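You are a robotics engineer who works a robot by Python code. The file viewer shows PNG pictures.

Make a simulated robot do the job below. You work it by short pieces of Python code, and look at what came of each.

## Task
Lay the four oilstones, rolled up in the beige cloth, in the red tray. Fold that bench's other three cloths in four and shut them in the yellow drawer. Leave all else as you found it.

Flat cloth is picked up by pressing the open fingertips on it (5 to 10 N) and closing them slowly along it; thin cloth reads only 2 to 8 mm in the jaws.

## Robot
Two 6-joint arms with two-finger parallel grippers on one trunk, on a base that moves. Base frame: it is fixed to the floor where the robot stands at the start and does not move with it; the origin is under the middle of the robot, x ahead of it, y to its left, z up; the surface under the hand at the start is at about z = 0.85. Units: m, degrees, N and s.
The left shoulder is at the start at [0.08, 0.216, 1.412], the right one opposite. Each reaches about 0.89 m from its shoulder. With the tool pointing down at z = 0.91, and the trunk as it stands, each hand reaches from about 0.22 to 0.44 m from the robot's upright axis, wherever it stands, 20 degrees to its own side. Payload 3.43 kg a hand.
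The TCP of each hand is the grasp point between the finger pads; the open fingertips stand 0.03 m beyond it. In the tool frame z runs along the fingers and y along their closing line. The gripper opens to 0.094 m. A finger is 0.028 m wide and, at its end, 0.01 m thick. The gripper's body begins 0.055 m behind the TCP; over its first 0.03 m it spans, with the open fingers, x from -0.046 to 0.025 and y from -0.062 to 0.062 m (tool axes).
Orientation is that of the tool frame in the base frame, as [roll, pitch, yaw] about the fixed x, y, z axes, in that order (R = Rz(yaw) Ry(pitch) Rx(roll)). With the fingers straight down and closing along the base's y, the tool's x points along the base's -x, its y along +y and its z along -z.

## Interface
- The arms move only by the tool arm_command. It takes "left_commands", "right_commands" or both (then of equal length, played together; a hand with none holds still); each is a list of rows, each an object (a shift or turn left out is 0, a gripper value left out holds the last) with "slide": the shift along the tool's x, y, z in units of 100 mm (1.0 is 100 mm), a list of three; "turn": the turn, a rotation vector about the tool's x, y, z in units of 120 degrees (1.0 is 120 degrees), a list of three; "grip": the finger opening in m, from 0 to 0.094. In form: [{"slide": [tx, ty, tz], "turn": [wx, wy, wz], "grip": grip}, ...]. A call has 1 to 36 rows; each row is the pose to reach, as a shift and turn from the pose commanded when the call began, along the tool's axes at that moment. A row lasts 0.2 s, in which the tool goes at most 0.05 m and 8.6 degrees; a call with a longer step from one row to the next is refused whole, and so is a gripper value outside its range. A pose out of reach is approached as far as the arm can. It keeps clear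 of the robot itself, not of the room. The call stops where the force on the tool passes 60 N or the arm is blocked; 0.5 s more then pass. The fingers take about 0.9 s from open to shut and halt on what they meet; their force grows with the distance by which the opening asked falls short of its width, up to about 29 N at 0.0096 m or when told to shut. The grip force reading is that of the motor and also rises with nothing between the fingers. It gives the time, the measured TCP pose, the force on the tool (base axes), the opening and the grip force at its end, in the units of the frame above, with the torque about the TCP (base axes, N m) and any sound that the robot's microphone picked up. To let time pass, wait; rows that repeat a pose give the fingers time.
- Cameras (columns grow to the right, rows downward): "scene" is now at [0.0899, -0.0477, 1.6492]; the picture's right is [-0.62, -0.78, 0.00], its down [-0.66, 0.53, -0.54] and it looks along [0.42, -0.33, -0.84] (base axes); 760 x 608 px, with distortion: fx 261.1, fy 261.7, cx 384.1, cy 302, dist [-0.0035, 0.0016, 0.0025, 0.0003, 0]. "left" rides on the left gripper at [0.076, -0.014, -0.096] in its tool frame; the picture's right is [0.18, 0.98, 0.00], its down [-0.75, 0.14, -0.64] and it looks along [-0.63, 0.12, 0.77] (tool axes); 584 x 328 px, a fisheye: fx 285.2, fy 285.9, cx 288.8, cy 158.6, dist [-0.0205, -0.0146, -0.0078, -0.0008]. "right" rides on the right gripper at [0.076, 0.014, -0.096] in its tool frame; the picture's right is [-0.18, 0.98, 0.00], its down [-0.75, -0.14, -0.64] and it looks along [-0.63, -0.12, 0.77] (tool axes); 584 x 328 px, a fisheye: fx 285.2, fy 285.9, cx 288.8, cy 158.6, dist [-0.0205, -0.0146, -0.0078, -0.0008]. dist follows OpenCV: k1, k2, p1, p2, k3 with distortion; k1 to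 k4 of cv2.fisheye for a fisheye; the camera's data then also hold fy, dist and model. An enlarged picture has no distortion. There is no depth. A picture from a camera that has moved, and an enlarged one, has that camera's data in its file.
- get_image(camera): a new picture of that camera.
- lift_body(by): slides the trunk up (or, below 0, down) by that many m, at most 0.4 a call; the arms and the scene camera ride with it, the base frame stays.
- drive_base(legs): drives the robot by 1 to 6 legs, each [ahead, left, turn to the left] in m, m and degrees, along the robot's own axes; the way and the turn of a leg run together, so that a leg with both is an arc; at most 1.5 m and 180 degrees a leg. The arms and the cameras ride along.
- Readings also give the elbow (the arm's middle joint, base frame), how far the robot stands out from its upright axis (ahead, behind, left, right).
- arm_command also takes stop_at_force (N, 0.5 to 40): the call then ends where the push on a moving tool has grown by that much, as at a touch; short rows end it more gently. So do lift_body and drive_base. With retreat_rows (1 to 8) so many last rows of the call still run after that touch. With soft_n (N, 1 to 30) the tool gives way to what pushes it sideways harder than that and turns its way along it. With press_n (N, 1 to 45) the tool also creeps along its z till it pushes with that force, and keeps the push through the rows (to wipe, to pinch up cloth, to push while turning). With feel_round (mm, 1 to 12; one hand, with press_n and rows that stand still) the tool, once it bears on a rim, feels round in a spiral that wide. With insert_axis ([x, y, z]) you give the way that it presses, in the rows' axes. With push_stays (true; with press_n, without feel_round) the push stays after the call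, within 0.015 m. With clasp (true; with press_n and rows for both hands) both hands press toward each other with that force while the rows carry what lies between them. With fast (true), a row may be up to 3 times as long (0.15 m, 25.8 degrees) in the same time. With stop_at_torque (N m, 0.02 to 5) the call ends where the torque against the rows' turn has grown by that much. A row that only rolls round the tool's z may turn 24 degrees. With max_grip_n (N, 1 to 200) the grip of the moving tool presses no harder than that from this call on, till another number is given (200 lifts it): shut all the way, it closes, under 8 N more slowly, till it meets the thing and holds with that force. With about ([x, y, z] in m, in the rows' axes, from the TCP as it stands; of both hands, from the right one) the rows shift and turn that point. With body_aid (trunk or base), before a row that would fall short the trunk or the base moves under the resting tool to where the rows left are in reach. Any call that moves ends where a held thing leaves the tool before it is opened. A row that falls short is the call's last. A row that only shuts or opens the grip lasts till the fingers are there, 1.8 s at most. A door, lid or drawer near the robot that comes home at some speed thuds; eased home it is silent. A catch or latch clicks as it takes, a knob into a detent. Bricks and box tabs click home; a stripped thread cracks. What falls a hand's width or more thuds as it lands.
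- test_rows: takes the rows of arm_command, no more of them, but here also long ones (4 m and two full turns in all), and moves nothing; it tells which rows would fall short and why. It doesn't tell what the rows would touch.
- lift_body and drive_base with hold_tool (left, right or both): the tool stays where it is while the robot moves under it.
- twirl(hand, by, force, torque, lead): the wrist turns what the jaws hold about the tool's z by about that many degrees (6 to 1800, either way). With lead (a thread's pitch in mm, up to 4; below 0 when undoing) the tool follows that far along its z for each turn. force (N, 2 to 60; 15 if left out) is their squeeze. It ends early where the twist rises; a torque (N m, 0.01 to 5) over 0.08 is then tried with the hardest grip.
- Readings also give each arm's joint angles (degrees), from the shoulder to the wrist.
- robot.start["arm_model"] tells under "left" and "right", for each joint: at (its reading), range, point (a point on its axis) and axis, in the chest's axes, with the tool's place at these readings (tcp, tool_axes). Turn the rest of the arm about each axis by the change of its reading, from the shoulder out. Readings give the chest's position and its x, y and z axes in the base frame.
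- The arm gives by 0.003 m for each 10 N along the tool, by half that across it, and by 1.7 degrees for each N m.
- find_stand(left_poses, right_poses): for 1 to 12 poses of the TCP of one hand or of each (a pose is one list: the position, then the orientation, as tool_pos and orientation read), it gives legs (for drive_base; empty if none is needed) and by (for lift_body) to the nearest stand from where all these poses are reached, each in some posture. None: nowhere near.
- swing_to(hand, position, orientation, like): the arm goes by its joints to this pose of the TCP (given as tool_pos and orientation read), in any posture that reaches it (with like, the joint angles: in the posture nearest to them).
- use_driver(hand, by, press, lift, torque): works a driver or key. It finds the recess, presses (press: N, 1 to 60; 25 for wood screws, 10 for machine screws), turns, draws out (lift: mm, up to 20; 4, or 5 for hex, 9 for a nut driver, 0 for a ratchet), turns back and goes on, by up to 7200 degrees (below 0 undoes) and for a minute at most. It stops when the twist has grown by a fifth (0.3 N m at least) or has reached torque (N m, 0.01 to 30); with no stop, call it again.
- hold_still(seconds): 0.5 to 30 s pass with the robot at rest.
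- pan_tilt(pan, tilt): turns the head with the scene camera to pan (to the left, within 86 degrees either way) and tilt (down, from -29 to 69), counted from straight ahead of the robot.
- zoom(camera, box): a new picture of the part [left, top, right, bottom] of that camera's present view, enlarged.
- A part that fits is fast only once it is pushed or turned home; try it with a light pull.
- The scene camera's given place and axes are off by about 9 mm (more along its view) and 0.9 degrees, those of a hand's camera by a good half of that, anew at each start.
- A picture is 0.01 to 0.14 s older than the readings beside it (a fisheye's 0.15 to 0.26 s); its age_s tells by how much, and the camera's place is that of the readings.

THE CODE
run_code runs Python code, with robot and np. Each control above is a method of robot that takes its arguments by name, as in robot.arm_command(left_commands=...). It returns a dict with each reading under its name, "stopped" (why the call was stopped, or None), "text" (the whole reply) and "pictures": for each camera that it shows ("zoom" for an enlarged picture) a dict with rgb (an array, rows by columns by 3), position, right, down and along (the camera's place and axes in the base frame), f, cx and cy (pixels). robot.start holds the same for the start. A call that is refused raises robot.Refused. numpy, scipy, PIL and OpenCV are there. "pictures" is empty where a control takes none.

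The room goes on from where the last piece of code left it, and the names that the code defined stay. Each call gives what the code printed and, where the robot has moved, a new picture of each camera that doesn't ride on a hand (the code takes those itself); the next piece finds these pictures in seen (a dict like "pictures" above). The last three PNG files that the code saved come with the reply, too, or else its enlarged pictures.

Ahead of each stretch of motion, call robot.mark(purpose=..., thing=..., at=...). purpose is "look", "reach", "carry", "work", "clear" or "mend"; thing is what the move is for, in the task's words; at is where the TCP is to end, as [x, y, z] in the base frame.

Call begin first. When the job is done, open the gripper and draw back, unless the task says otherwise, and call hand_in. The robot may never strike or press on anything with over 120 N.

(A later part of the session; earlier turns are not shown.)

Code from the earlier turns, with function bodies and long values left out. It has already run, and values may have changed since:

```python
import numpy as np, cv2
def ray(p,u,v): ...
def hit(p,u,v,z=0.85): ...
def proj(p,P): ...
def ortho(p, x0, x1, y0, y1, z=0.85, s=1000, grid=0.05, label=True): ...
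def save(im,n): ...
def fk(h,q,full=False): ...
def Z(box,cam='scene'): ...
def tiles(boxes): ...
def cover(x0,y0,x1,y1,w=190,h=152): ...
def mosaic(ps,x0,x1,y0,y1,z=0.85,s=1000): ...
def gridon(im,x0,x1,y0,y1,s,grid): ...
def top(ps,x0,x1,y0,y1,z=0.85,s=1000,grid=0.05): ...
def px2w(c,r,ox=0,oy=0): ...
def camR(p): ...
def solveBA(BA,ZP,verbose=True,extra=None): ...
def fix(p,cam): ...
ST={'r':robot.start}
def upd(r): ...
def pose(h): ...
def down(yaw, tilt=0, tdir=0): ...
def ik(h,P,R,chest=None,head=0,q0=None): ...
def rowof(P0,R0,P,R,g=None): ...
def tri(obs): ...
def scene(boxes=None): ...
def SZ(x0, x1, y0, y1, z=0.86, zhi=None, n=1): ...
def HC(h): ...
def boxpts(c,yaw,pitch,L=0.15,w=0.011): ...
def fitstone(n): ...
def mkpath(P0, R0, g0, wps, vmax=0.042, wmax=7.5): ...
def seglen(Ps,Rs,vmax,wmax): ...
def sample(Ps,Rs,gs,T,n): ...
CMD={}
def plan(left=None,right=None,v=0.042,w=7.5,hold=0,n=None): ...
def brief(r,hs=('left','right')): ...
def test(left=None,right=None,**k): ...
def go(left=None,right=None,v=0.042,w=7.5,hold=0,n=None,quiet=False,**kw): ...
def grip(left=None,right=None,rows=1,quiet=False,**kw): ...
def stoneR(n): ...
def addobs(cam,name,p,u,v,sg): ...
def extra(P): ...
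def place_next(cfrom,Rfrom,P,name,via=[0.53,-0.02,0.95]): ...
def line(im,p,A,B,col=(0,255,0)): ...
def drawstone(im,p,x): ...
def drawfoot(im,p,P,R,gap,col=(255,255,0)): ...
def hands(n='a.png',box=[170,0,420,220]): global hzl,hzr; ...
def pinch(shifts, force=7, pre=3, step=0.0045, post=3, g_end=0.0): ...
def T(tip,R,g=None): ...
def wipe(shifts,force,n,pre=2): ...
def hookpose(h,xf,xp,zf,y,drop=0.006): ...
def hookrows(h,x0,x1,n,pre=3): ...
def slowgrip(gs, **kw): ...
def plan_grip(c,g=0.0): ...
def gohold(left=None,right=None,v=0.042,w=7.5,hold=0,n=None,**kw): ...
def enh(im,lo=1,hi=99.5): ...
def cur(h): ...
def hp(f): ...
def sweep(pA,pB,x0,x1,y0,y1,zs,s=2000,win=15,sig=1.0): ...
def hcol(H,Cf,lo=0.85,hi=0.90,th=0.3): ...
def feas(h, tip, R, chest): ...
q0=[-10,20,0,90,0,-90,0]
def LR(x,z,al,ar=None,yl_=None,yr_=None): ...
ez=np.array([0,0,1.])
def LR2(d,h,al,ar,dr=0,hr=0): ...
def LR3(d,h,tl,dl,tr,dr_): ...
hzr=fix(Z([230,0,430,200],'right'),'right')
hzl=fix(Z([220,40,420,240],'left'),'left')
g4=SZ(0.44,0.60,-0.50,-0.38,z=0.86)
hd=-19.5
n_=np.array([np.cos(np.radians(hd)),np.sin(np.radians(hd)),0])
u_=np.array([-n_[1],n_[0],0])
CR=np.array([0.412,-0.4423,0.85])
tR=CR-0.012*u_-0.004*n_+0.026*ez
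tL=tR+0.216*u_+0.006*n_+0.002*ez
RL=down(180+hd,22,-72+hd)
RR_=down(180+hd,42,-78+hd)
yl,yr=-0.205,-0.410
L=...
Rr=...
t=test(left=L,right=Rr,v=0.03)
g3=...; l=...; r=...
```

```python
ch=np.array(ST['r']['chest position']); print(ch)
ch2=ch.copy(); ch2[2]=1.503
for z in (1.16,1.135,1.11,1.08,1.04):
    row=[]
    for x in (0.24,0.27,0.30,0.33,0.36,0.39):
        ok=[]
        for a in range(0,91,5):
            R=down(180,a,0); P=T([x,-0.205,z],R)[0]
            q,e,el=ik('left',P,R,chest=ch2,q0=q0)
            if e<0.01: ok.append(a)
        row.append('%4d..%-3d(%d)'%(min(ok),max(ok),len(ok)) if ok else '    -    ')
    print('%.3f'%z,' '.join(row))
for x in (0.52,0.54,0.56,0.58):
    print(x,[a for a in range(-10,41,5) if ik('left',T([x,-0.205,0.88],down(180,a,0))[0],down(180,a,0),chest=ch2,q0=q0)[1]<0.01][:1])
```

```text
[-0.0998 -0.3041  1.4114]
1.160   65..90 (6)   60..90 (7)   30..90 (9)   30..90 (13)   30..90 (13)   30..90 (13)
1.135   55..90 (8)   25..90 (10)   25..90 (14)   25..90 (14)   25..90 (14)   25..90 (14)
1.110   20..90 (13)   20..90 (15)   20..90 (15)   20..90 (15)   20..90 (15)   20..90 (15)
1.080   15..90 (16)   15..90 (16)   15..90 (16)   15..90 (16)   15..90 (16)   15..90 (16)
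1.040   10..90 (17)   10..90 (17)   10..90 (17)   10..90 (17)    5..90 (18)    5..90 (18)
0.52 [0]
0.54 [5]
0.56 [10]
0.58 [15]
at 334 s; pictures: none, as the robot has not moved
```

```python
robot.mark(purpose='mend',thing='grey cloth: lift it clear to lay it flat',at=[0.28,-0.205,1.16])
r=upd(robot.lift_body(by=0.09)); CMD.clear(); brief(r); print(r['chest position'])
yl,yr=-0.200,-0.406
def LR4(x,z,a,dx=0.0): return T([x,yl,z],down(180,a,0),0),T([x+dx,yr,z],down(180,a,0),0)
pts=[(0.50,1.06,17,0.008),(0.43,1.145,30,0.004),(0.35,1.15,33,0),(0.30,1.135,32,0)]
L=[LR4(*p)[0] for p in pts]; Rr=[LR4(*p)[1] for p in pts]
t=test(left=L,right=Rr,v=0.03)
if 'short' not in t['text']:
    gohold(left=L,right=Rr,v=0.03)
    g3=SZ(0.22,0.42,-0.50,-0.10,z=0.85,zhi=1.15); save(enh(g3['rgb']),'a.png')
    l=HC('left'); r=HC('right')
    save(np.hstack([enh(l['rgb']),enh(r['rgb'])]),'b.png')
```

```text
t=336.1 stopped=None
 left [ 0.5324 -0.2042  0.9969] [-179.9    4.2  179.7] F=[-1.1 -2.1  0.3] gap=0.0023 gf=28.5
 right [ 0.5441 -0.4104  0.9976] [179.7   5.1 180. ] F=[1.  4.6 0.6] gap=0.0023 gf=29.0
[-0.0991, -0.3038, 1.5018]
13 rows: every row is in reach
t=339.2 stopped=None
 left [ 0.2853 -0.2017  1.1622] [ 179.9   31.7 -180. ] F=[-2.4  1.5  0.5] gap=0.0023 gf=29.5
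 right [ 0.2845 -0.4057  1.1621] [-179.7   31.9 -179.9] F=[ 1.   2.4 -0.1] gap=0.0023 gf=28.8
 left joints allow a turn about the tool's z of: [190.0, -150.0]
 right joints allow a turn about the tool's z of: [150.0, -190.0]
at 341 s; pictures: scene, a.png, b.png
```

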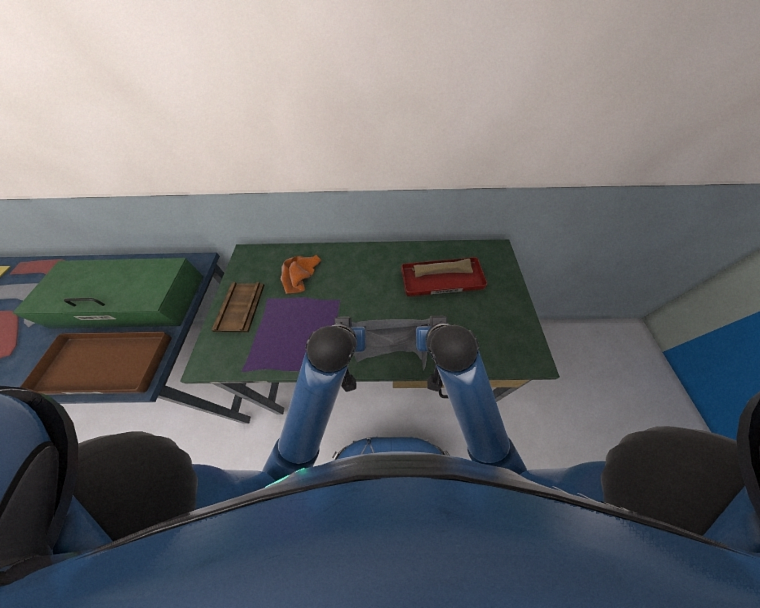

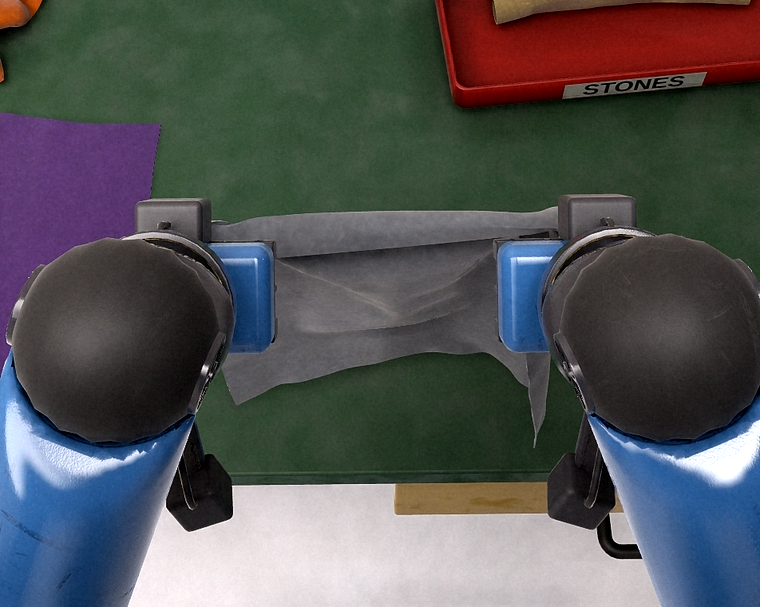

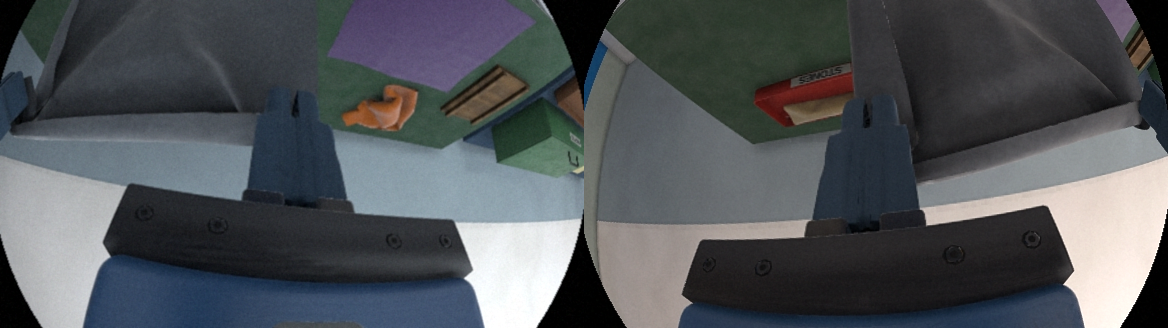

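```python
brief(ST['r']); print(ST['r']['chest position'])
hzl=fix(Z([0,0,340,170],'left'),'left'); hzr=fix(Z([240,0,584,200],'right'),'right')
save(enh(hzl['rgb']),'a.png'); save(enh(hzr['rgb']),'b.png')
g4=SZ(0.24,0.40,-0.46,-0.14,z=0.87,zhi=1.14); save(enh(g4['rgb']),'c.png')
```

```text
t=339.2 stopped=None
 left [ 0.2853 -0.2017  1.1622] [ 179.9   31.7 -180. ] F=[-2.4  1.5  0.5] gap=0.0023 gf=29.5
 right [ 0.2845 -0.4057  1.1621] [-179.7   31.9 -179.9] F=[ 1.   2.4 -0.1] gap=0.0023 gf=28.8
 left joints allow a turn about the tool's z of: [190.0, -150.0]
 right joints allow a turn about the tool's z of: [150.0, -190.0]
[-0.099, -0.3037, 1.5018]
at 344 s; pictures: a.png, b.png, c.png
```

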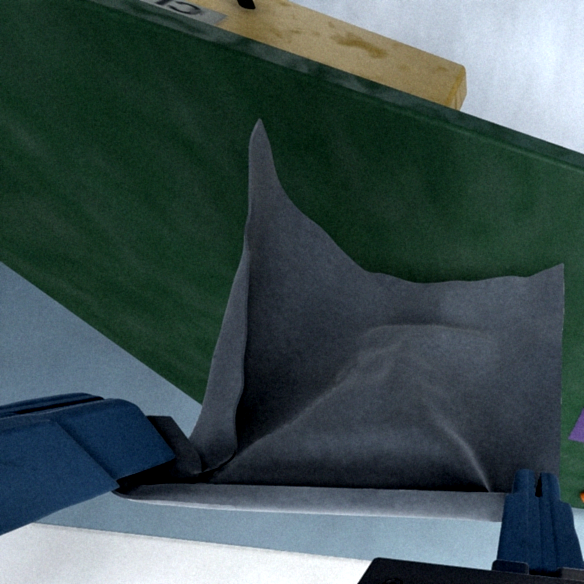

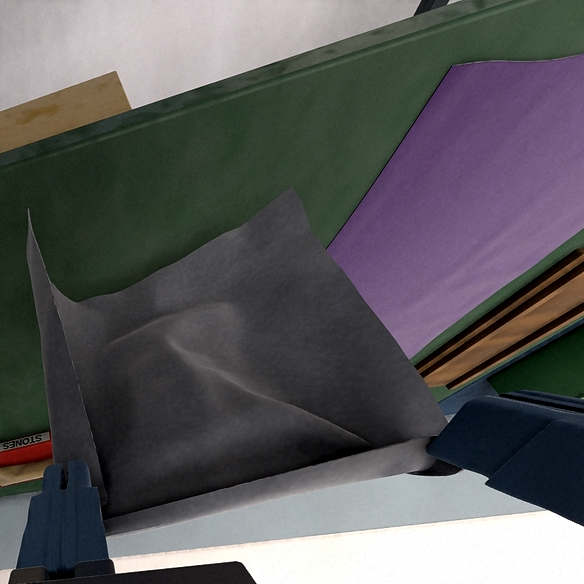

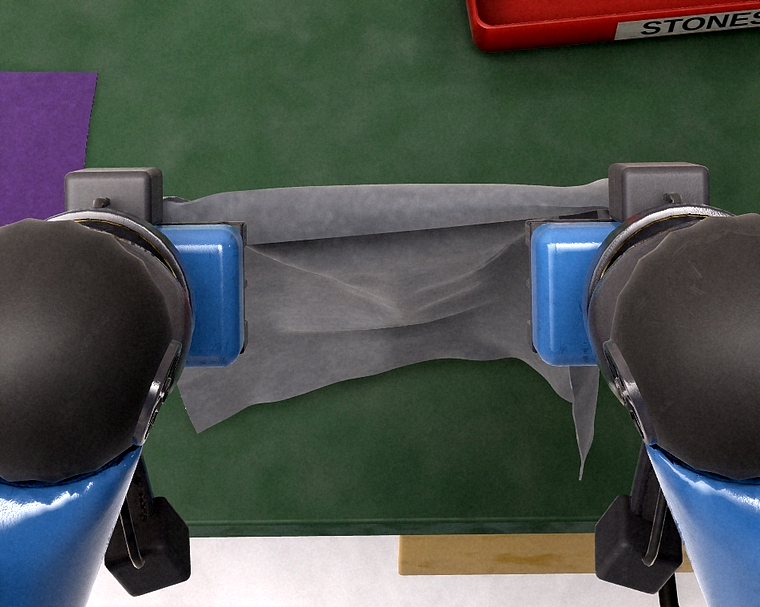

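```python
print('L',tri([(g4,198,433),(hzl,564,264),(hzr,291,186)]))
print('R',tri([(g4,581,480),(hzl,260,118),(hzr,28,207)]))
print('mid',tri([(g4,480,358),(hzl,380,272)]), tri([(g4,480,358),(hzr,90,300)]))
```

```text
L (array([ 0.3036, -0.1943,  0.8949]), [1.1, 1.4, 2.3])
R (array([ 0.2684, -0.4125,  0.9104]), [2.0, 2.8, 2.8])
mid (array([ 0.3376, -0.3611,  0.9163]), [3.6, 3.4]) (array([ 0.3539, -0.3644,  0.8844]), [3.4, 2.3])
at 344 s; pictures: none, as the robot has not moved
```

```python
pts=[(0.275,1.112,29,0.004),(0.290,1.092,26,0.008),(0.335,1.064,22,0.014),(0.38,1.030,18,0.018),(0.425,0.990,14,0.02),(0.48,0.935,10,0.02),(0.528,0.882,8,0.02)]
L=[LR4(*p)[0] for p in pts]; Rr=[LR4(*p)[1] for p in pts]
Rr[-1]=T([0.548,yr,0.884],down(180,10,0),0)
t=test(left=L,right=Rr,v=0.025)
if 'short' not in t['text']:
    robot.mark(purpose='work',thing='grey cloth: lay it out flat',at=[float(v) for v in L[-1][0]])
    gohold(left=L,right=Rr,v=0.025)
    g3=SZ(0.24,0.62,-0.50,-0.10,z=0.85,zhi=0.9); save(enh(g3['rgb']),'a.png')
    l=HC('left'); r=HC('right')
    save(np.hstack([enh(l['rgb']),enh(r['rgb'])]),'b.png')
    save(top(g3,0.24,0.62,-0.50,-0.10,z=0.852,s=2000),'c.png')
```

```text
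18 rows: every row is in reach
t=348.3 stopped=None
 left [ 0.5229 -0.1981  0.9113] [-179.8    8.1 -179.9] F=[-1.6 -3.6  1.1] gap=0.0023 gf=29.2
 right [ 0.543  -0.4048  0.9134] [ 179.9    9.7 -179.9] F=[-0.3  5.9  0.3] gap=0.0023 gf=29.4
 left joints allow a turn about the tool's z of: [180.0, -160.0]
 right joints allow a turn about the tool's z of: [160.0, -180.0]
at 349 s; pictures: scene, a.png, b.png, c.png
```

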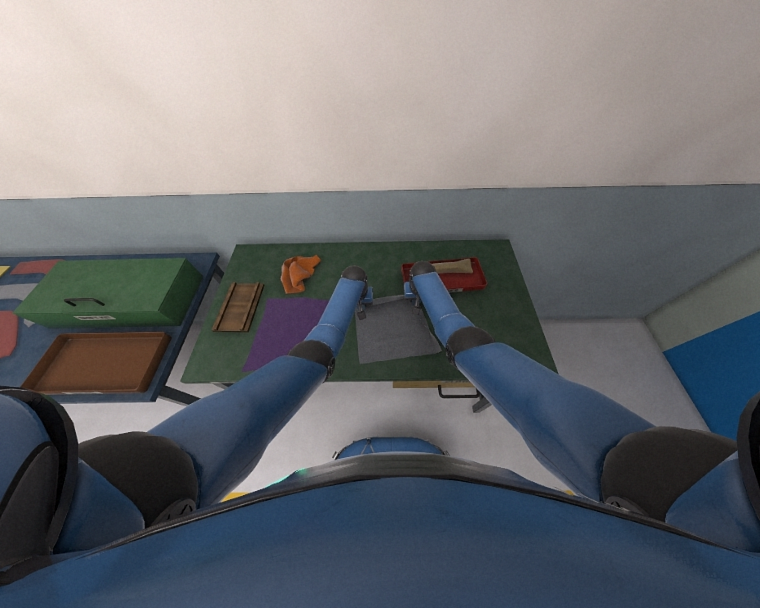

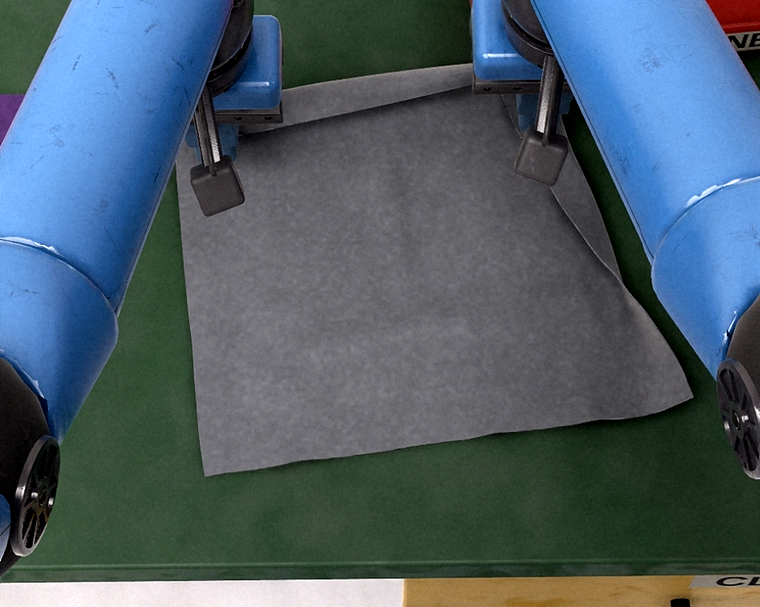

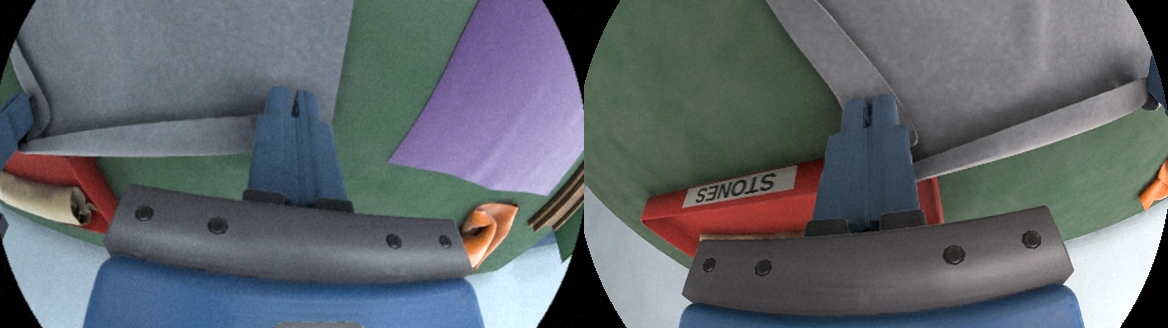

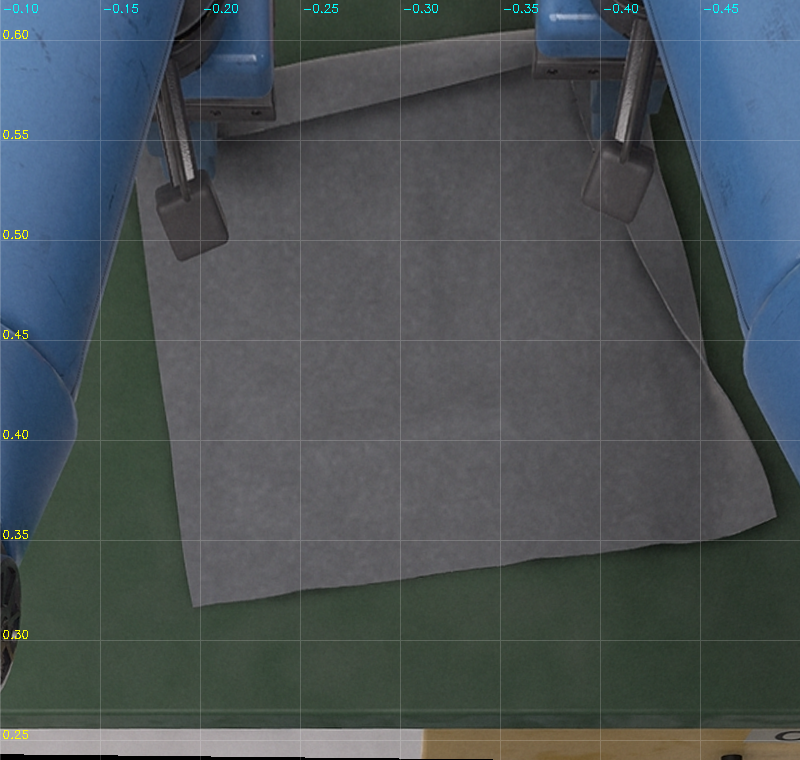

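```python
robot.mark(purpose='clear',thing='grey cloth',at=[0.49,-0.2,0.945])
PL,RLc=cur('left'); PR,RRc=cur('right')
L=[(PL+[0,-0.002,0.002],RLc,0.030),T([0.505,-0.195,0.925],down(180,6,0),0.032)]
Rr=[(PR+[0,0.002,0.002],RRc,0.030),T([0.515,-0.41,0.925],down(180,6,0),0.032)]
grip(left=0.03,right=0.03,quiet=True)
go(left=L[1:],right=Rr[1:],v=0.025)
g3=SZ(0.24,0.66,-0.52,-0.10,z=0.85,zhi=0.9); save(enh(g3['rgb']),'a.png')
l=HC('left'); r=HC('right')
save(np.hstack([enh(l['rgb']),enh(r['rgb'])]),'b.png')
save(top(g3,0.24,0.66,-0.52,-0.10,z=0.852,s=2000),'c.png')
```

```text
t=351.3 stopped=None
 left [ 0.5021 -0.1957  0.9548] [-179.9    5.8 -180. ] F=[-1.7  2.1  0.2] gap=0.0304 gf=0.0
 right [ 0.5118 -0.4093  0.9546] [ 179.8    6.  -179.9] F=[0.9 0.4 0.4] gap=0.0304 gf=0.1
 left joints allow a turn about the tool's z of: [180.0, -160.0]
 right joints allow a turn about the tool's z of: [160.0, -180.0]
at 351 s; pictures: scene, a.png, b.png, c.png
```

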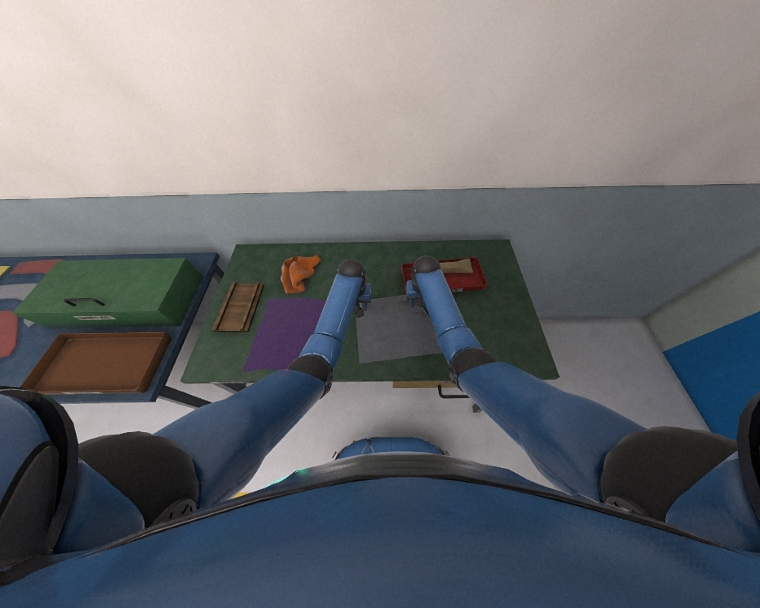

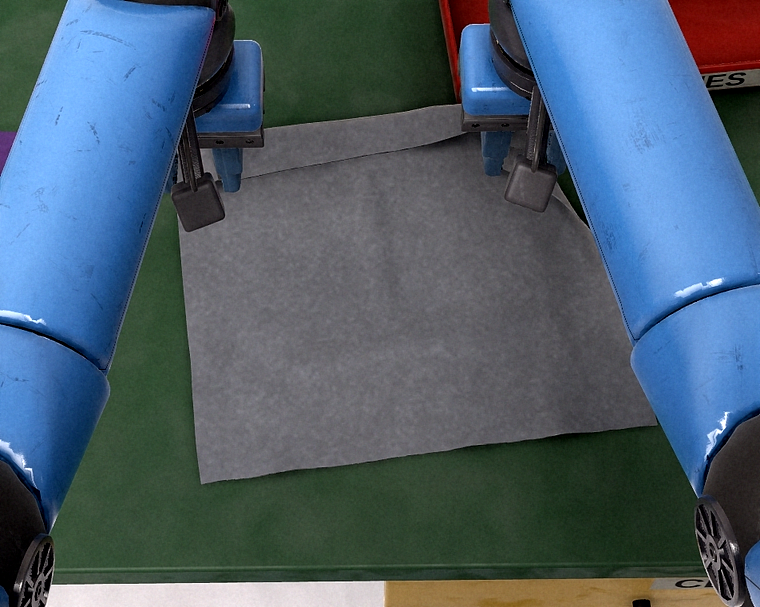

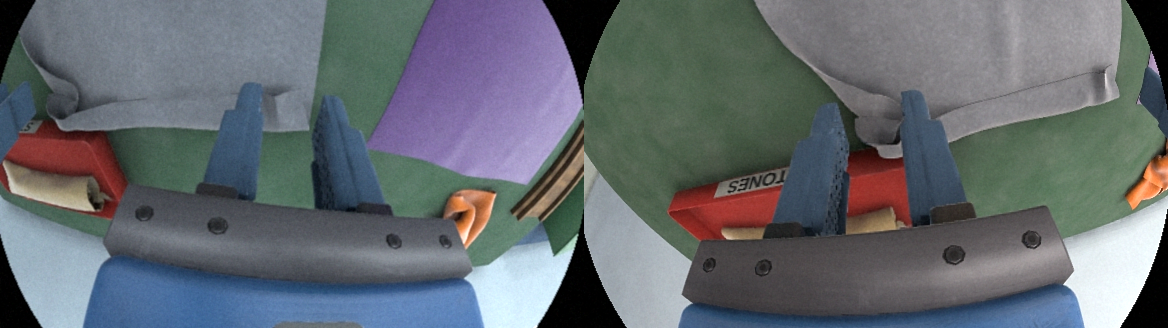

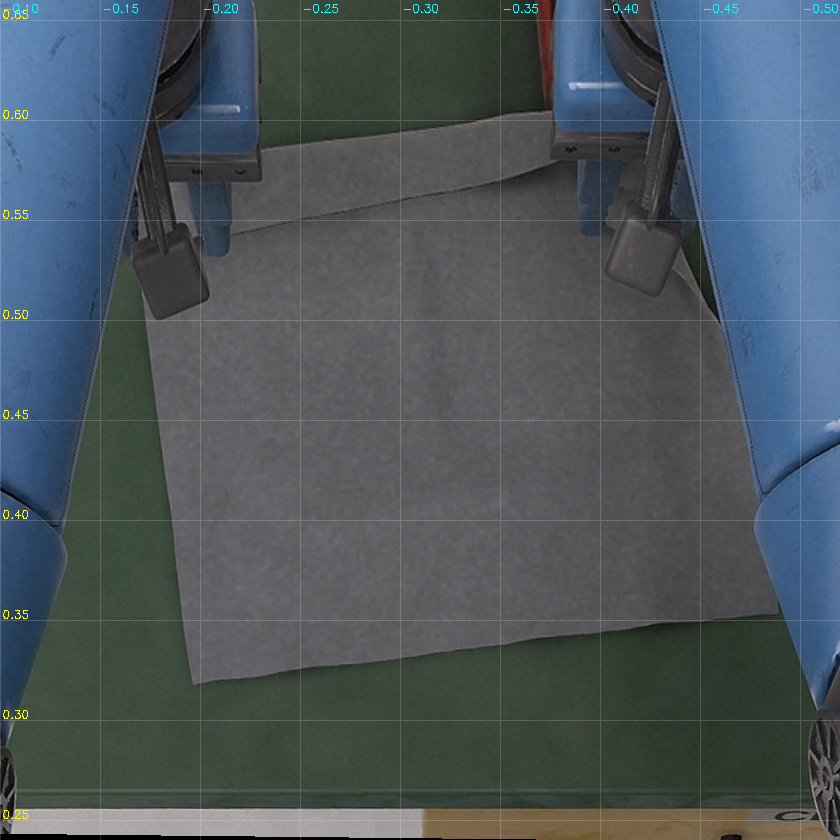

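```python
hzl=fix(Z([215,50,345,180],'left'),'left'); hzr=fix(Z([235,70,365,200],'right'),'right')
save(enh(hzl['rgb']),'a.png'); save(enh(hzr['rgb']),'b.png')
hzl2=fix(Z([10,30,140,160],'left'),'left'); hzr2=fix(Z([450,20,570,140],'right'),'right')
save(np.hstack([enh(hzl2['rgb']),enh(hzr2['rgb'])]),'c.png')
```

```text
at 351 s; pictures: a.png, b.png, c.png
```

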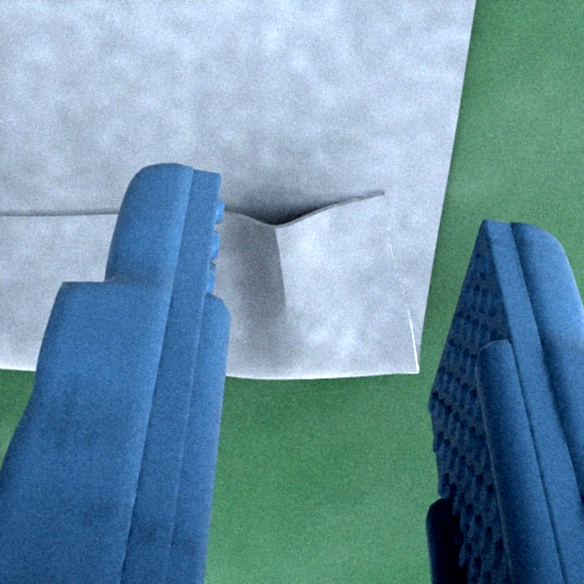

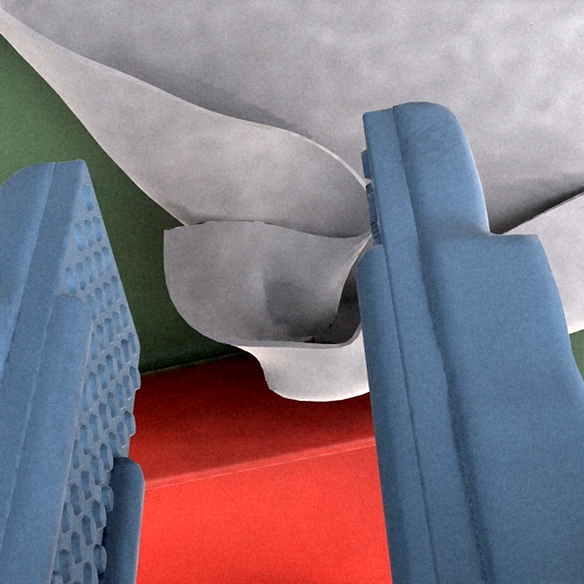

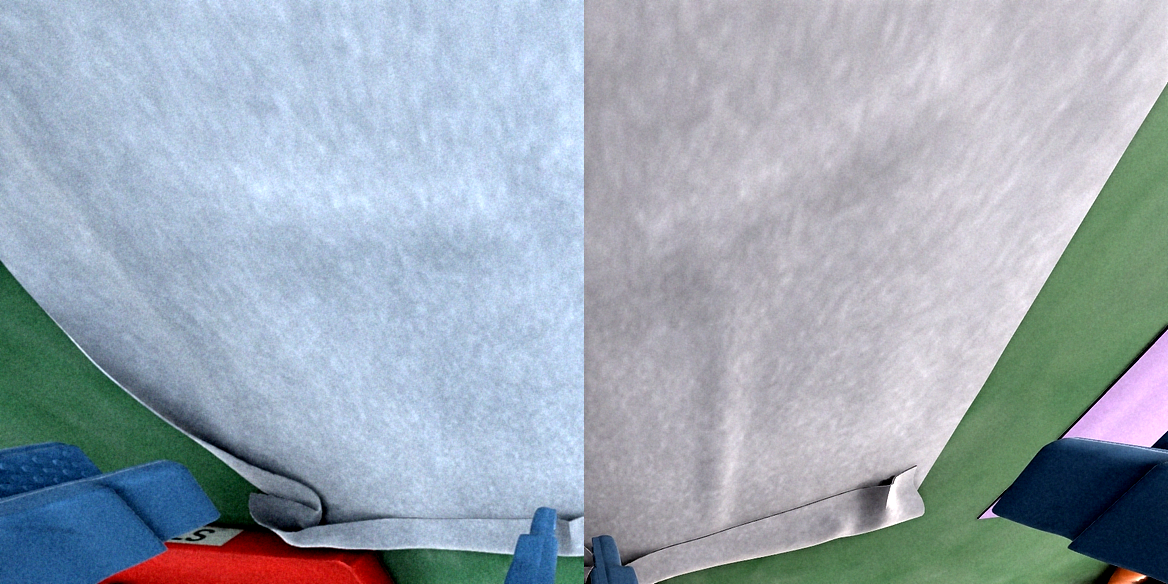

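```python
hzl2=fix(Z([40,80,100,140],'left'),'left'); hzr2=fix(Z([500,55,550,110],'right'),'right')
save(np.hstack([enh(hzl2['rgb']),enh(hzr2['rgb'])]),'a.png')
g4=SZ(0.52,0.62,-0.46,-0.36,z=0.86); g5=SZ(0.51,0.60,-0.24,-0.14,z=0.86)
save(np.hstack([enh(g4['rgb']),enh(g5['rgb'])]),'b.png')
print(hzl2['rgb'].shape,hzr2['rgb'].shape)
```

```text
(584, 584, 3) (584, 584, 3)
at 351 s; pictures: a.png, b.png
```

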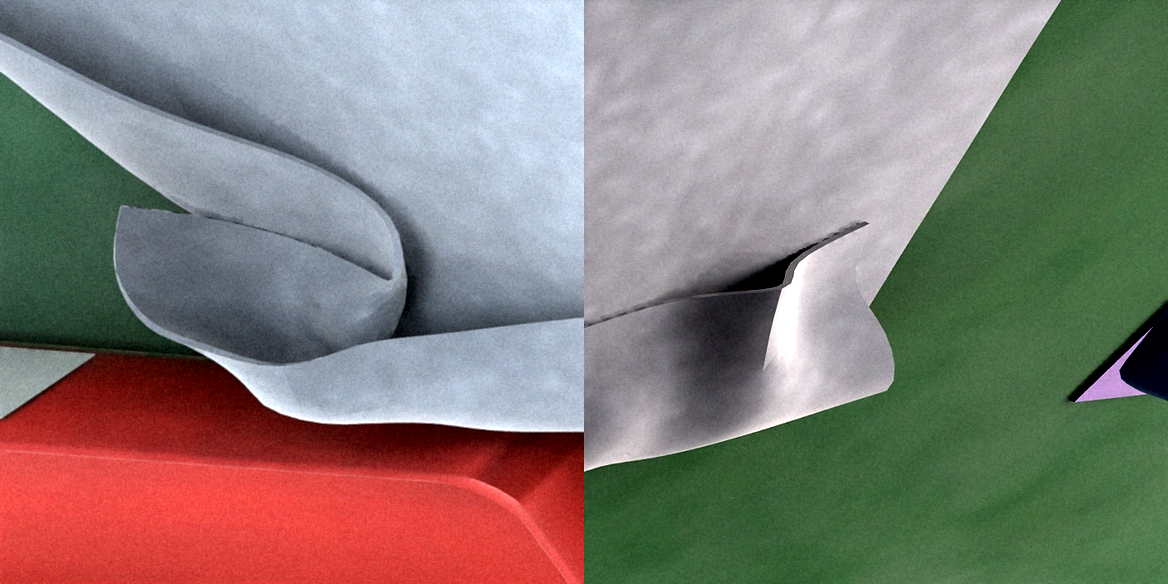

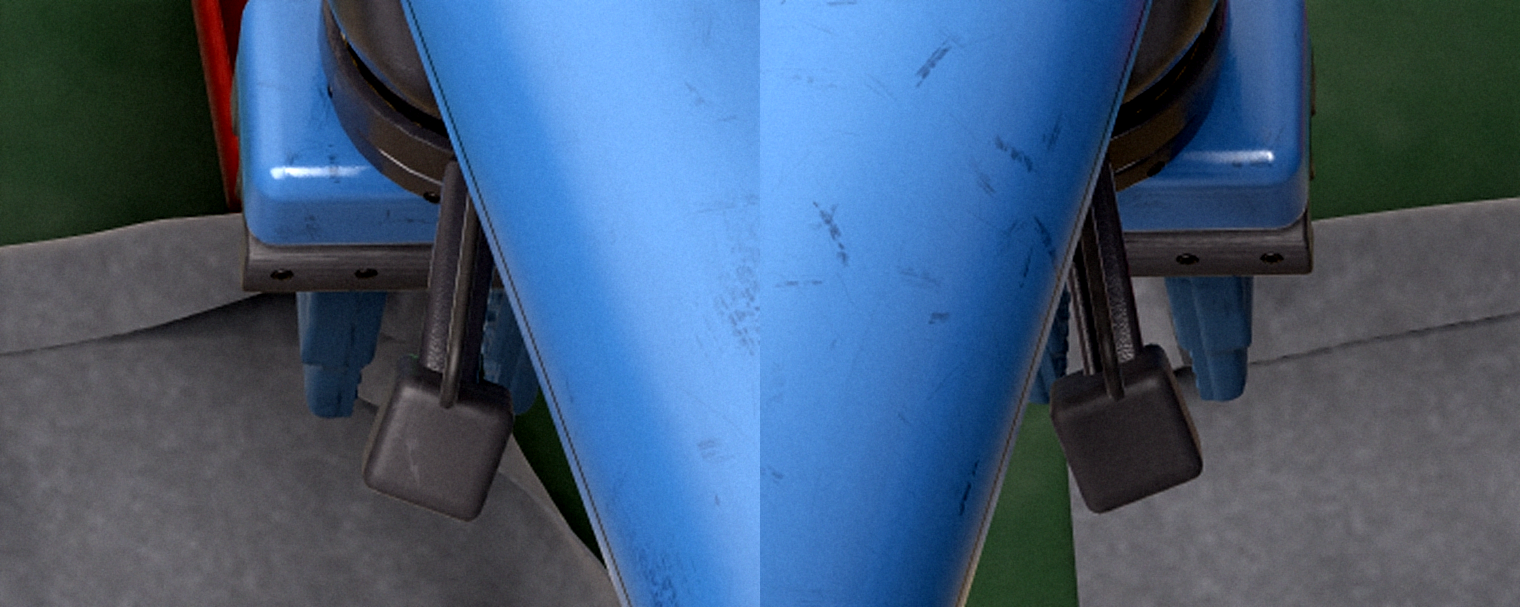

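```python
def show(n,obs):
    P,e=tri(obs); print(n,np.round(P,4),e); return P
Bt=show('B tip',[(hzl2,120,206),(hzr,163,230)])
show('B fold side',[(hzl2,390,278),(hzr,368,236)])
show('B top edge mid',[(hzl2,160,333),(hzr,200,333)])
show('B top edge far',[(hzl2,270,364),(hzr,345,345)])
show('B back',[(hzl2,275,412),(hzr,272,392)])
At=show('A tip',[(hzl,384,194),(hzr2,868-584,223)])
Ar=show('A ridge',[(hzl,276,226),(hzr2,781-584,288)])
show('A ridge end',[(hzl,287,310),(hzr2,765-584,368)])
show('A fold',[(hzl,418,372),(hzr2,889-584,390)])
print(hit(hzl,384,194,0.853),hit(hzl,418,372,0.856),hit(hzl,120,213,0.853),hit(hzl,225,211,0.853),hit(hzl,474,2,0.851))
def ctri(pA,cA,pB,cB):
    cB=np.array(cB,float); t=np.linspace(0,len(cB)-1,200); D=np.stack([np.interp(t,np.arange(len(cB)),cB[:,i]) for i in (0,1)],1)
    for a in cA:
        rs=[tri([(pA,*a),(pB,*d)]) for d in D]; i=int(np.argmin([sum(r[1]) for r in rs])); print(a,np.round(D[i]),np.round(rs[i][0],4),rs[i][1])
ctri(hzr,[(163,250),(165,280),(178,312),(200,333)],hzl2,[(120,206),(114,240),(118,280),(135,312),(160,333),(210,350),(270,364)])
print()
ctri(hzr,[(60,45),(120,78),(200,108),(290,130),(340,155),(364,180)],hzl2,[(0,35),(80,78),(170,117),(260,145),(330,172),(380,210),(400,250)])
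```

```text
B tip [ 0.5536 -0.4281  0.8685] [2.5, 2.4]
B fold side [ 0.5647 -0.3923  0.8641] [1.1, 1.2]
B top edge mid [ 0.5719 -0.4249  0.8784] [9.0, 8.9]
B top edge far [ 0.5691 -0.3989  0.8877] [0.4, 0.3]
B back [ 0.5888 -0.4144  0.8786] [6.3, 6.3]
A tip [ 0.5299 -0.1822  0.8575] [1.7, 1.7]
A ridge [ 0.5348 -0.2009  0.8666] [3.0, 2.8]
A ridge end [ 0.5508 -0.1962  0.8688] [2.4, 2.3]
A fold [ 0.5603 -0.169   0.8695] [3.3, 3.3]
[ 0.5323 -0.1816  0.853 ] [ 0.5704 -0.1659  0.856 ] [ 0.5461 -0.2295  0.853 ] [ 0.5417 -0.2101  0.853 ] [ 0.4952 -0.1746  0.851 ]
(163, 250) [117. 220.] [ 0.5562 -0.4287  0.8701] [0.2, 0.4]
(165, 280) [115. 251.] [ 0.5605 -0.4292  0.8733] [0.1, 0.4]
(178, 312) [121. 285.] [ 0.5648 -0.4277  0.8775] [0.0, 0.4]
(200, 333) [135. 312.] [ 0.5673 -0.4242  0.8811] [0.1, 0.4]

(60, 45) [ 0. 35.] [ 0.5255 -0.4385  0.8576] [28.1, 31.2]
(120, 78) [ 0. 35.] [ 0.5238 -0.4283  0.8673] [5.7, 6.0]
(200, 108) [93. 84.] [ 0.5292 -0.4164  0.8697] [0.2, 0.4]
(290, 130) [265. 147.] [ 0.5413 -0.4031  0.8618] [0.1, 0.4]
(340, 155) [359. 194.] [ 0.5509 -0.3952  0.8576] [0.1, 0.4]
(364, 180) [388. 226.] [ 0.5559 -0.3916  0.8593] [0.1, 0.4]
at 351 s; pictures: none, as the robot has not moved
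```

```python
robot.mark(purpose='reach',thing='grey cloth, both far corners',at=[0.55,-0.44,0.89])
r=upd(robot.lift_body(by=-0.09,hold_tool='both')); CMD.clear(); brief(r); print(r['chest position'])
e_s=np.array([np.cos(np.radians(73)),np.sin(np.radians(73)),0]); e_c=np.array([e_s[1],-e_s[0],0])
RB=down(253,35,73); tipB=np.r_[Bt[:2],0]+0.0025*e_s+0.012*e_c+0.8628*ez
RA=down(190,2,10); tipA=np.array([0.5355,-0.2003,0.8555])
Rr=[T(tipB-0.035*RB.apply([0,0,1])+[-0.012,0,0.012],down(235,26,66),0.03),T(tipB-0.028*RB.apply([0,0,1]),RB,0.03)]
L=[T(tipA+[-0.012,0,0.04],down(187,3,10),0.03),T(tipA+[-0.003,0,0.028],RA,0.03)]
t=test(left=L,right=Rr,v=0.03)
if 'short' not in t['text']:
    go(left=L,right=Rr,v=0.03)
    hands('a.png',[200,40,380,220])
    l=HC('left'); r=HC('right')
    save(np.hstack([enh(l['rgb']),enh(r['rgb'])]),'b.png')
    g4=SZ(0.50,0.64,-0.50,-0.36,z=0.86); save(enh(g4['rgb']),'c.png')
```

```text
t=353.2 stopped=None
 left [ 0.5023 -0.1957  0.956 ] [-179.9    5.9  180. ] F=[-2.8  1.2 -0.6] gap=0.0304 gf=0.1
 right [ 0.5124 -0.4093  0.9558] [ 179.8    6.  -179.9] F=[ 0.9  0.4 -0.1] gap=0.0304 gf=0.1
[-0.099, -0.3039, 1.4123]
12 rows: every row is in reach
t=356.0 stopped=None
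 left [ 0.531  -0.2001  0.9131] [-179.8    1.9 -169.9] F=[-2.   3.2  0.1] gap=0.0304 gf=0.1
 right [ 0.5557 -0.4615  0.9088] [ 179.7   34.9 -107.1] F=[-1.6 -0.5 -1.5] gap=0.0304 gf=0.1
 left joints allow a turn about the tool's z of: [190.0, -150.0]
 right joints allow a turn about the tool's z of: [250.0, -90.0]
at 356 s; pictures: scene, a.png, b.png, c.png
```

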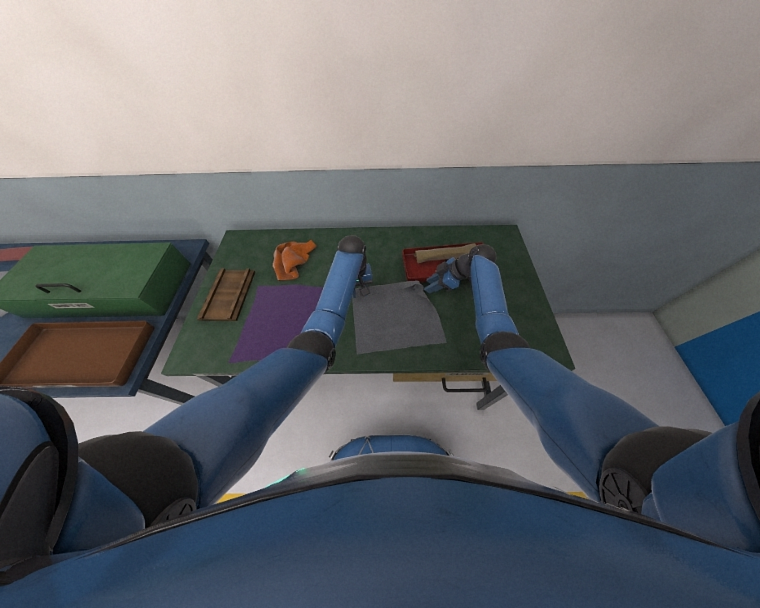

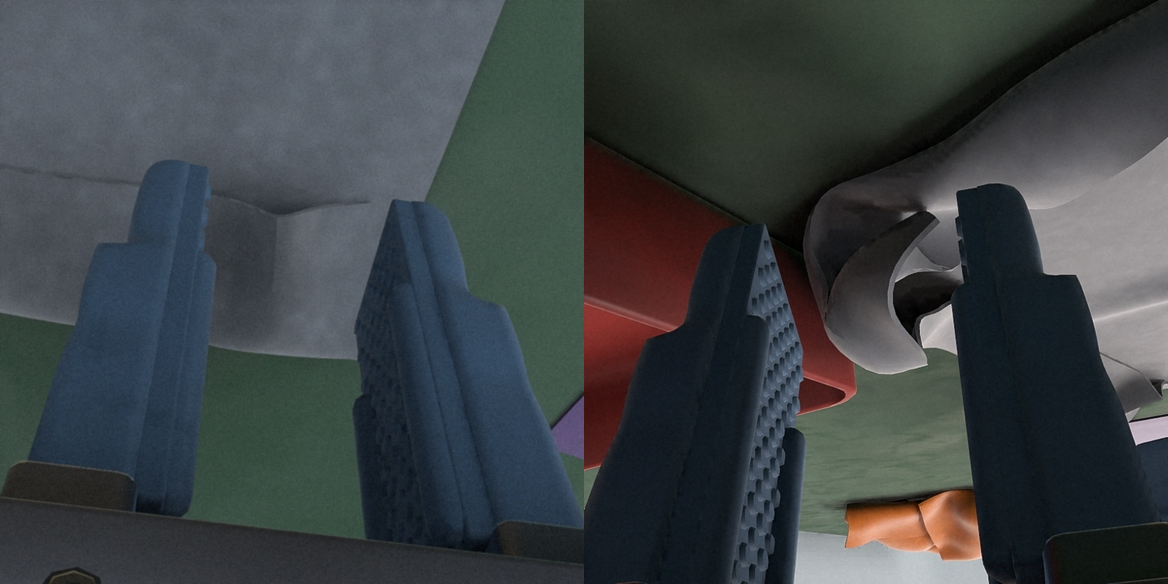

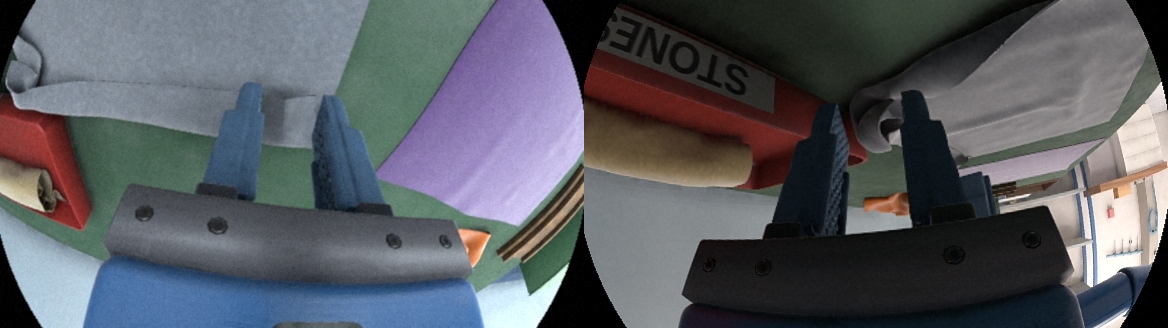

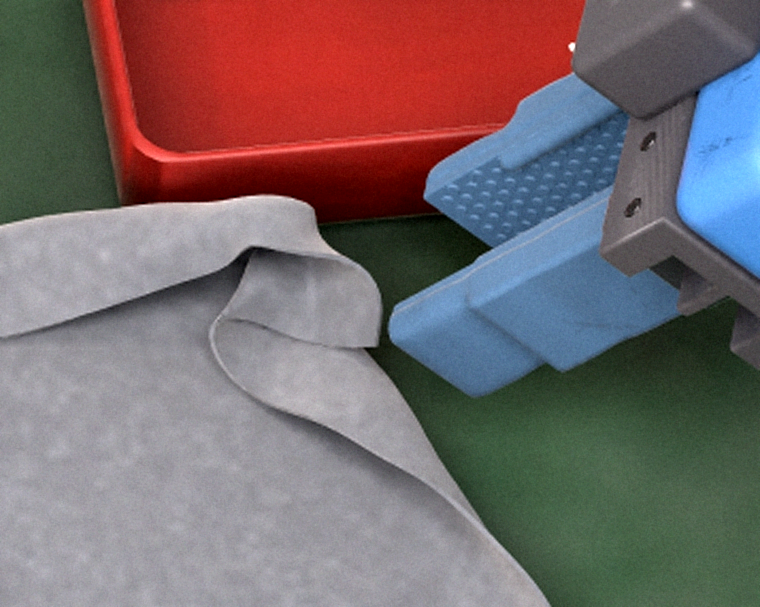

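```python
Bt2=show('B tip',[(hzr,938-584,220),(g4,378,346)])
ctri(hzr,[(925-584,232),(905-584,255),(892-584,290),(897-584,325),(925-584,364)],g4,[(378,346),(382,315),(375,285),(350,263),(300,255),(250,247)])
def drawfing(im,p,tip,R,gap,col,ln=0.015):
    for sg in (1,-1):
        for off in (gap/2,gap/2+0.01):
            Q=tip+R.apply([[.014,sg*off,0],[.014,sg*off,-ln],[-.014,sg*off,-ln],[-.014,sg*off,0]])
            for i in range(4): line(im,p,Q[i],Q[(i+1)%4],col if off==gap/2 else (0,255,255))
im=enh(hzr['rgb']).copy(); im2=enh(g4['rgb']).copy(); im3=enh(hzl['rgb']).copy()
for I,p in ((im,hzr),(im2,g4)): drawfing(I,p,tipB,RB,0.028,(255,255,0))
drawfing(im3,hzl,tipA,RA,0.03,(255,255,0))
save(np.hstack([im3,im]),'a.png'); save(im2,'b.png')
print('tray base',hit(g4,330,222,0.85),hit(g4,430,213,0.85),'rim',hit(g4,300,148,0.885),hit(g4,480,130,0.885))
print(tipB,tipB+0.024*e_c,tipB+0.034*e_c-0.015*RB.apply([0,0,1])+0.014*RB.apply([1,0,0]))
```

```text
B tip [ 0.5521 -0.4288  0.8682] [0.0, 0.1]
(341, 232) [380. 331.] [ 0.5549 -0.4293  0.8701] [0.1, 0.1]
(321, 255) [380. 306.] [ 0.5596 -0.4293  0.8736] [0.2, 0.1]
(308, 290) [365. 276.] [ 0.5646 -0.4258  0.8785] [0.1, 0.1]
(313, 325) [280. 252.] [ 0.572  -0.4067  0.8785] [0.0, 0.1]
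(341, 364) [250. 247.] [ 0.5689 -0.3989  0.886 ] [3.0, 3.0]
tray base [ 0.6014 -0.4234  0.85  ] [ 0.6037 -0.4478  0.85  ] rim [ 0.5972 -0.4126  0.885 ] [ 0.6017 -0.4552  0.885 ]
[ 0.5658 -0.4292  0.8628] [ 0.5888 -0.4362  0.8628] [ 0.5925 -0.4583  0.8671]
at 356 s; pictures: a.png, b.png
```

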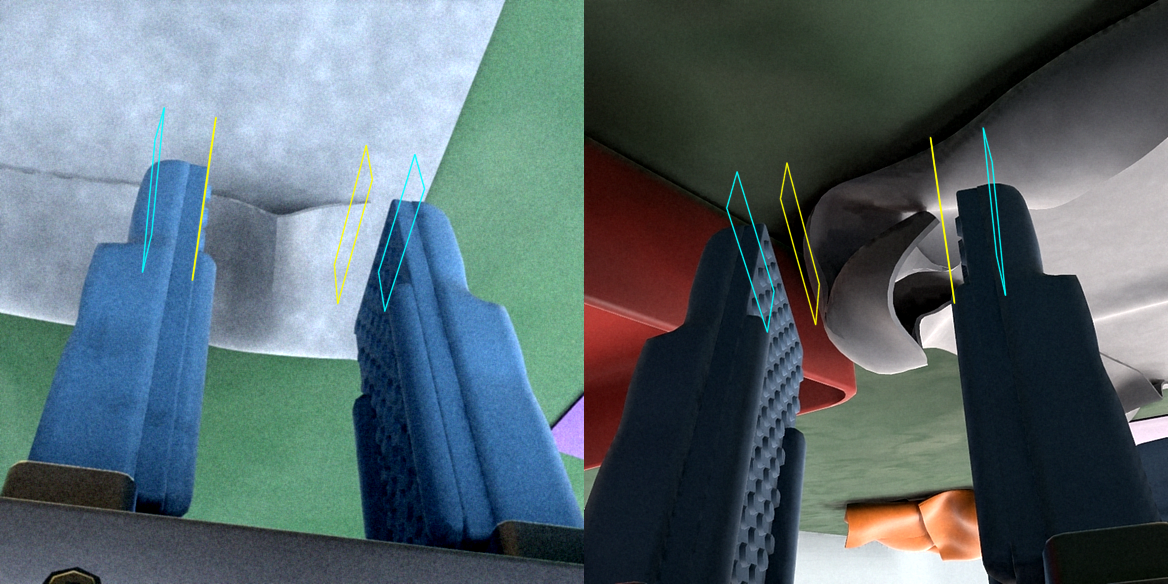

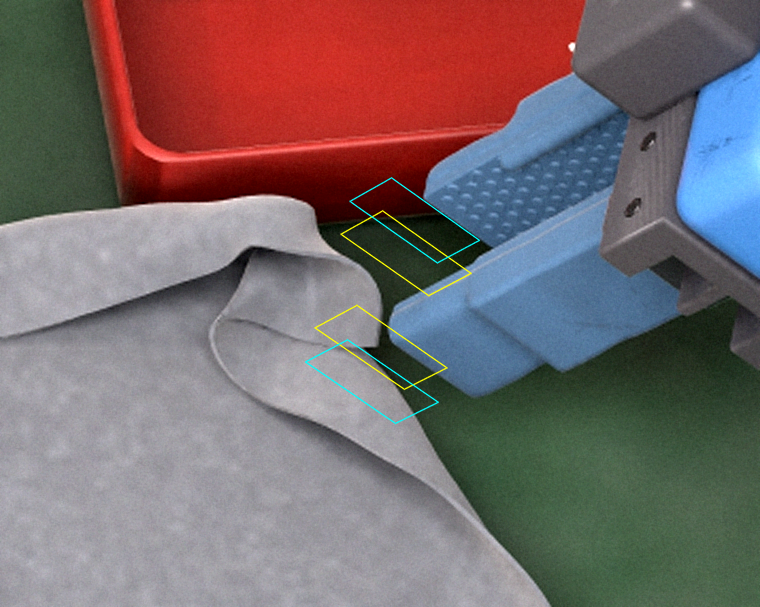

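```python
tipB2=tipB-0.0035*e_c+0.0005*ez
robot.mark(purpose='reach',thing='grey cloth, both far corners',at=[float(v) for v in T(tipB2,RB)[0]])
r=go(left=[T(tipA,RA,0.03)],right=[T(tipB2,RB,0.027)],v=0.012,stop_at_force=7)
if not r['stopped']:
    go(left=[T(tipA+[0,-0.002,0],RA,0.0)],right=[T(tipB2-0.008*e_c,RB,0.0)],n=6,hold=2)
hands('a.png',[200,40,380,220])
l=HC('left'); r=HC('right')
save(np.hstack([enh(l['rgb']),enh(r['rgb'])]),'b.png')
g4=SZ(0.50,0.64,-0.50,-0.36,z=0.86); save(enh(g4['rgb']),'c.png')
```

```text
t=357.6 stopped=None
 left [ 0.5344 -0.2003  0.8854] [-179.8    1.9 -169.9] F=[-1.8  3.4  0.6] gap=0.0304 gf=0.0
 right [ 0.558  -0.4443  0.8879] [-179.7   35.  -106.9] F=[-0.8 -0.3  0.5] gap=0.0274 gf=0.0
 left joints allow a turn about the tool's z of: [190.0, -150.0]
 right joints allow a turn about the tool's z of: [250.0, -90.0]
t=364.5 stopped=None
 left [ 0.5342 -0.202   0.8847] [ 179.8    2.  -169.9] F=[-1.2  2.9  0.6] gap=0.0027 gf=3.9
 right [ 0.5503 -0.4427  0.8885] [-179.7   34.9 -106.9] F=[-1.4  0.1  0.2] gap=0.0015 gf=29.0
 left joints allow a turn about the tool's z of: [190.0, -150.0]
 right joints allow a turn about the tool's z of: [250.0, -90.0]
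at 365 s; pictures: scene, a.png, b.png, c.png
```

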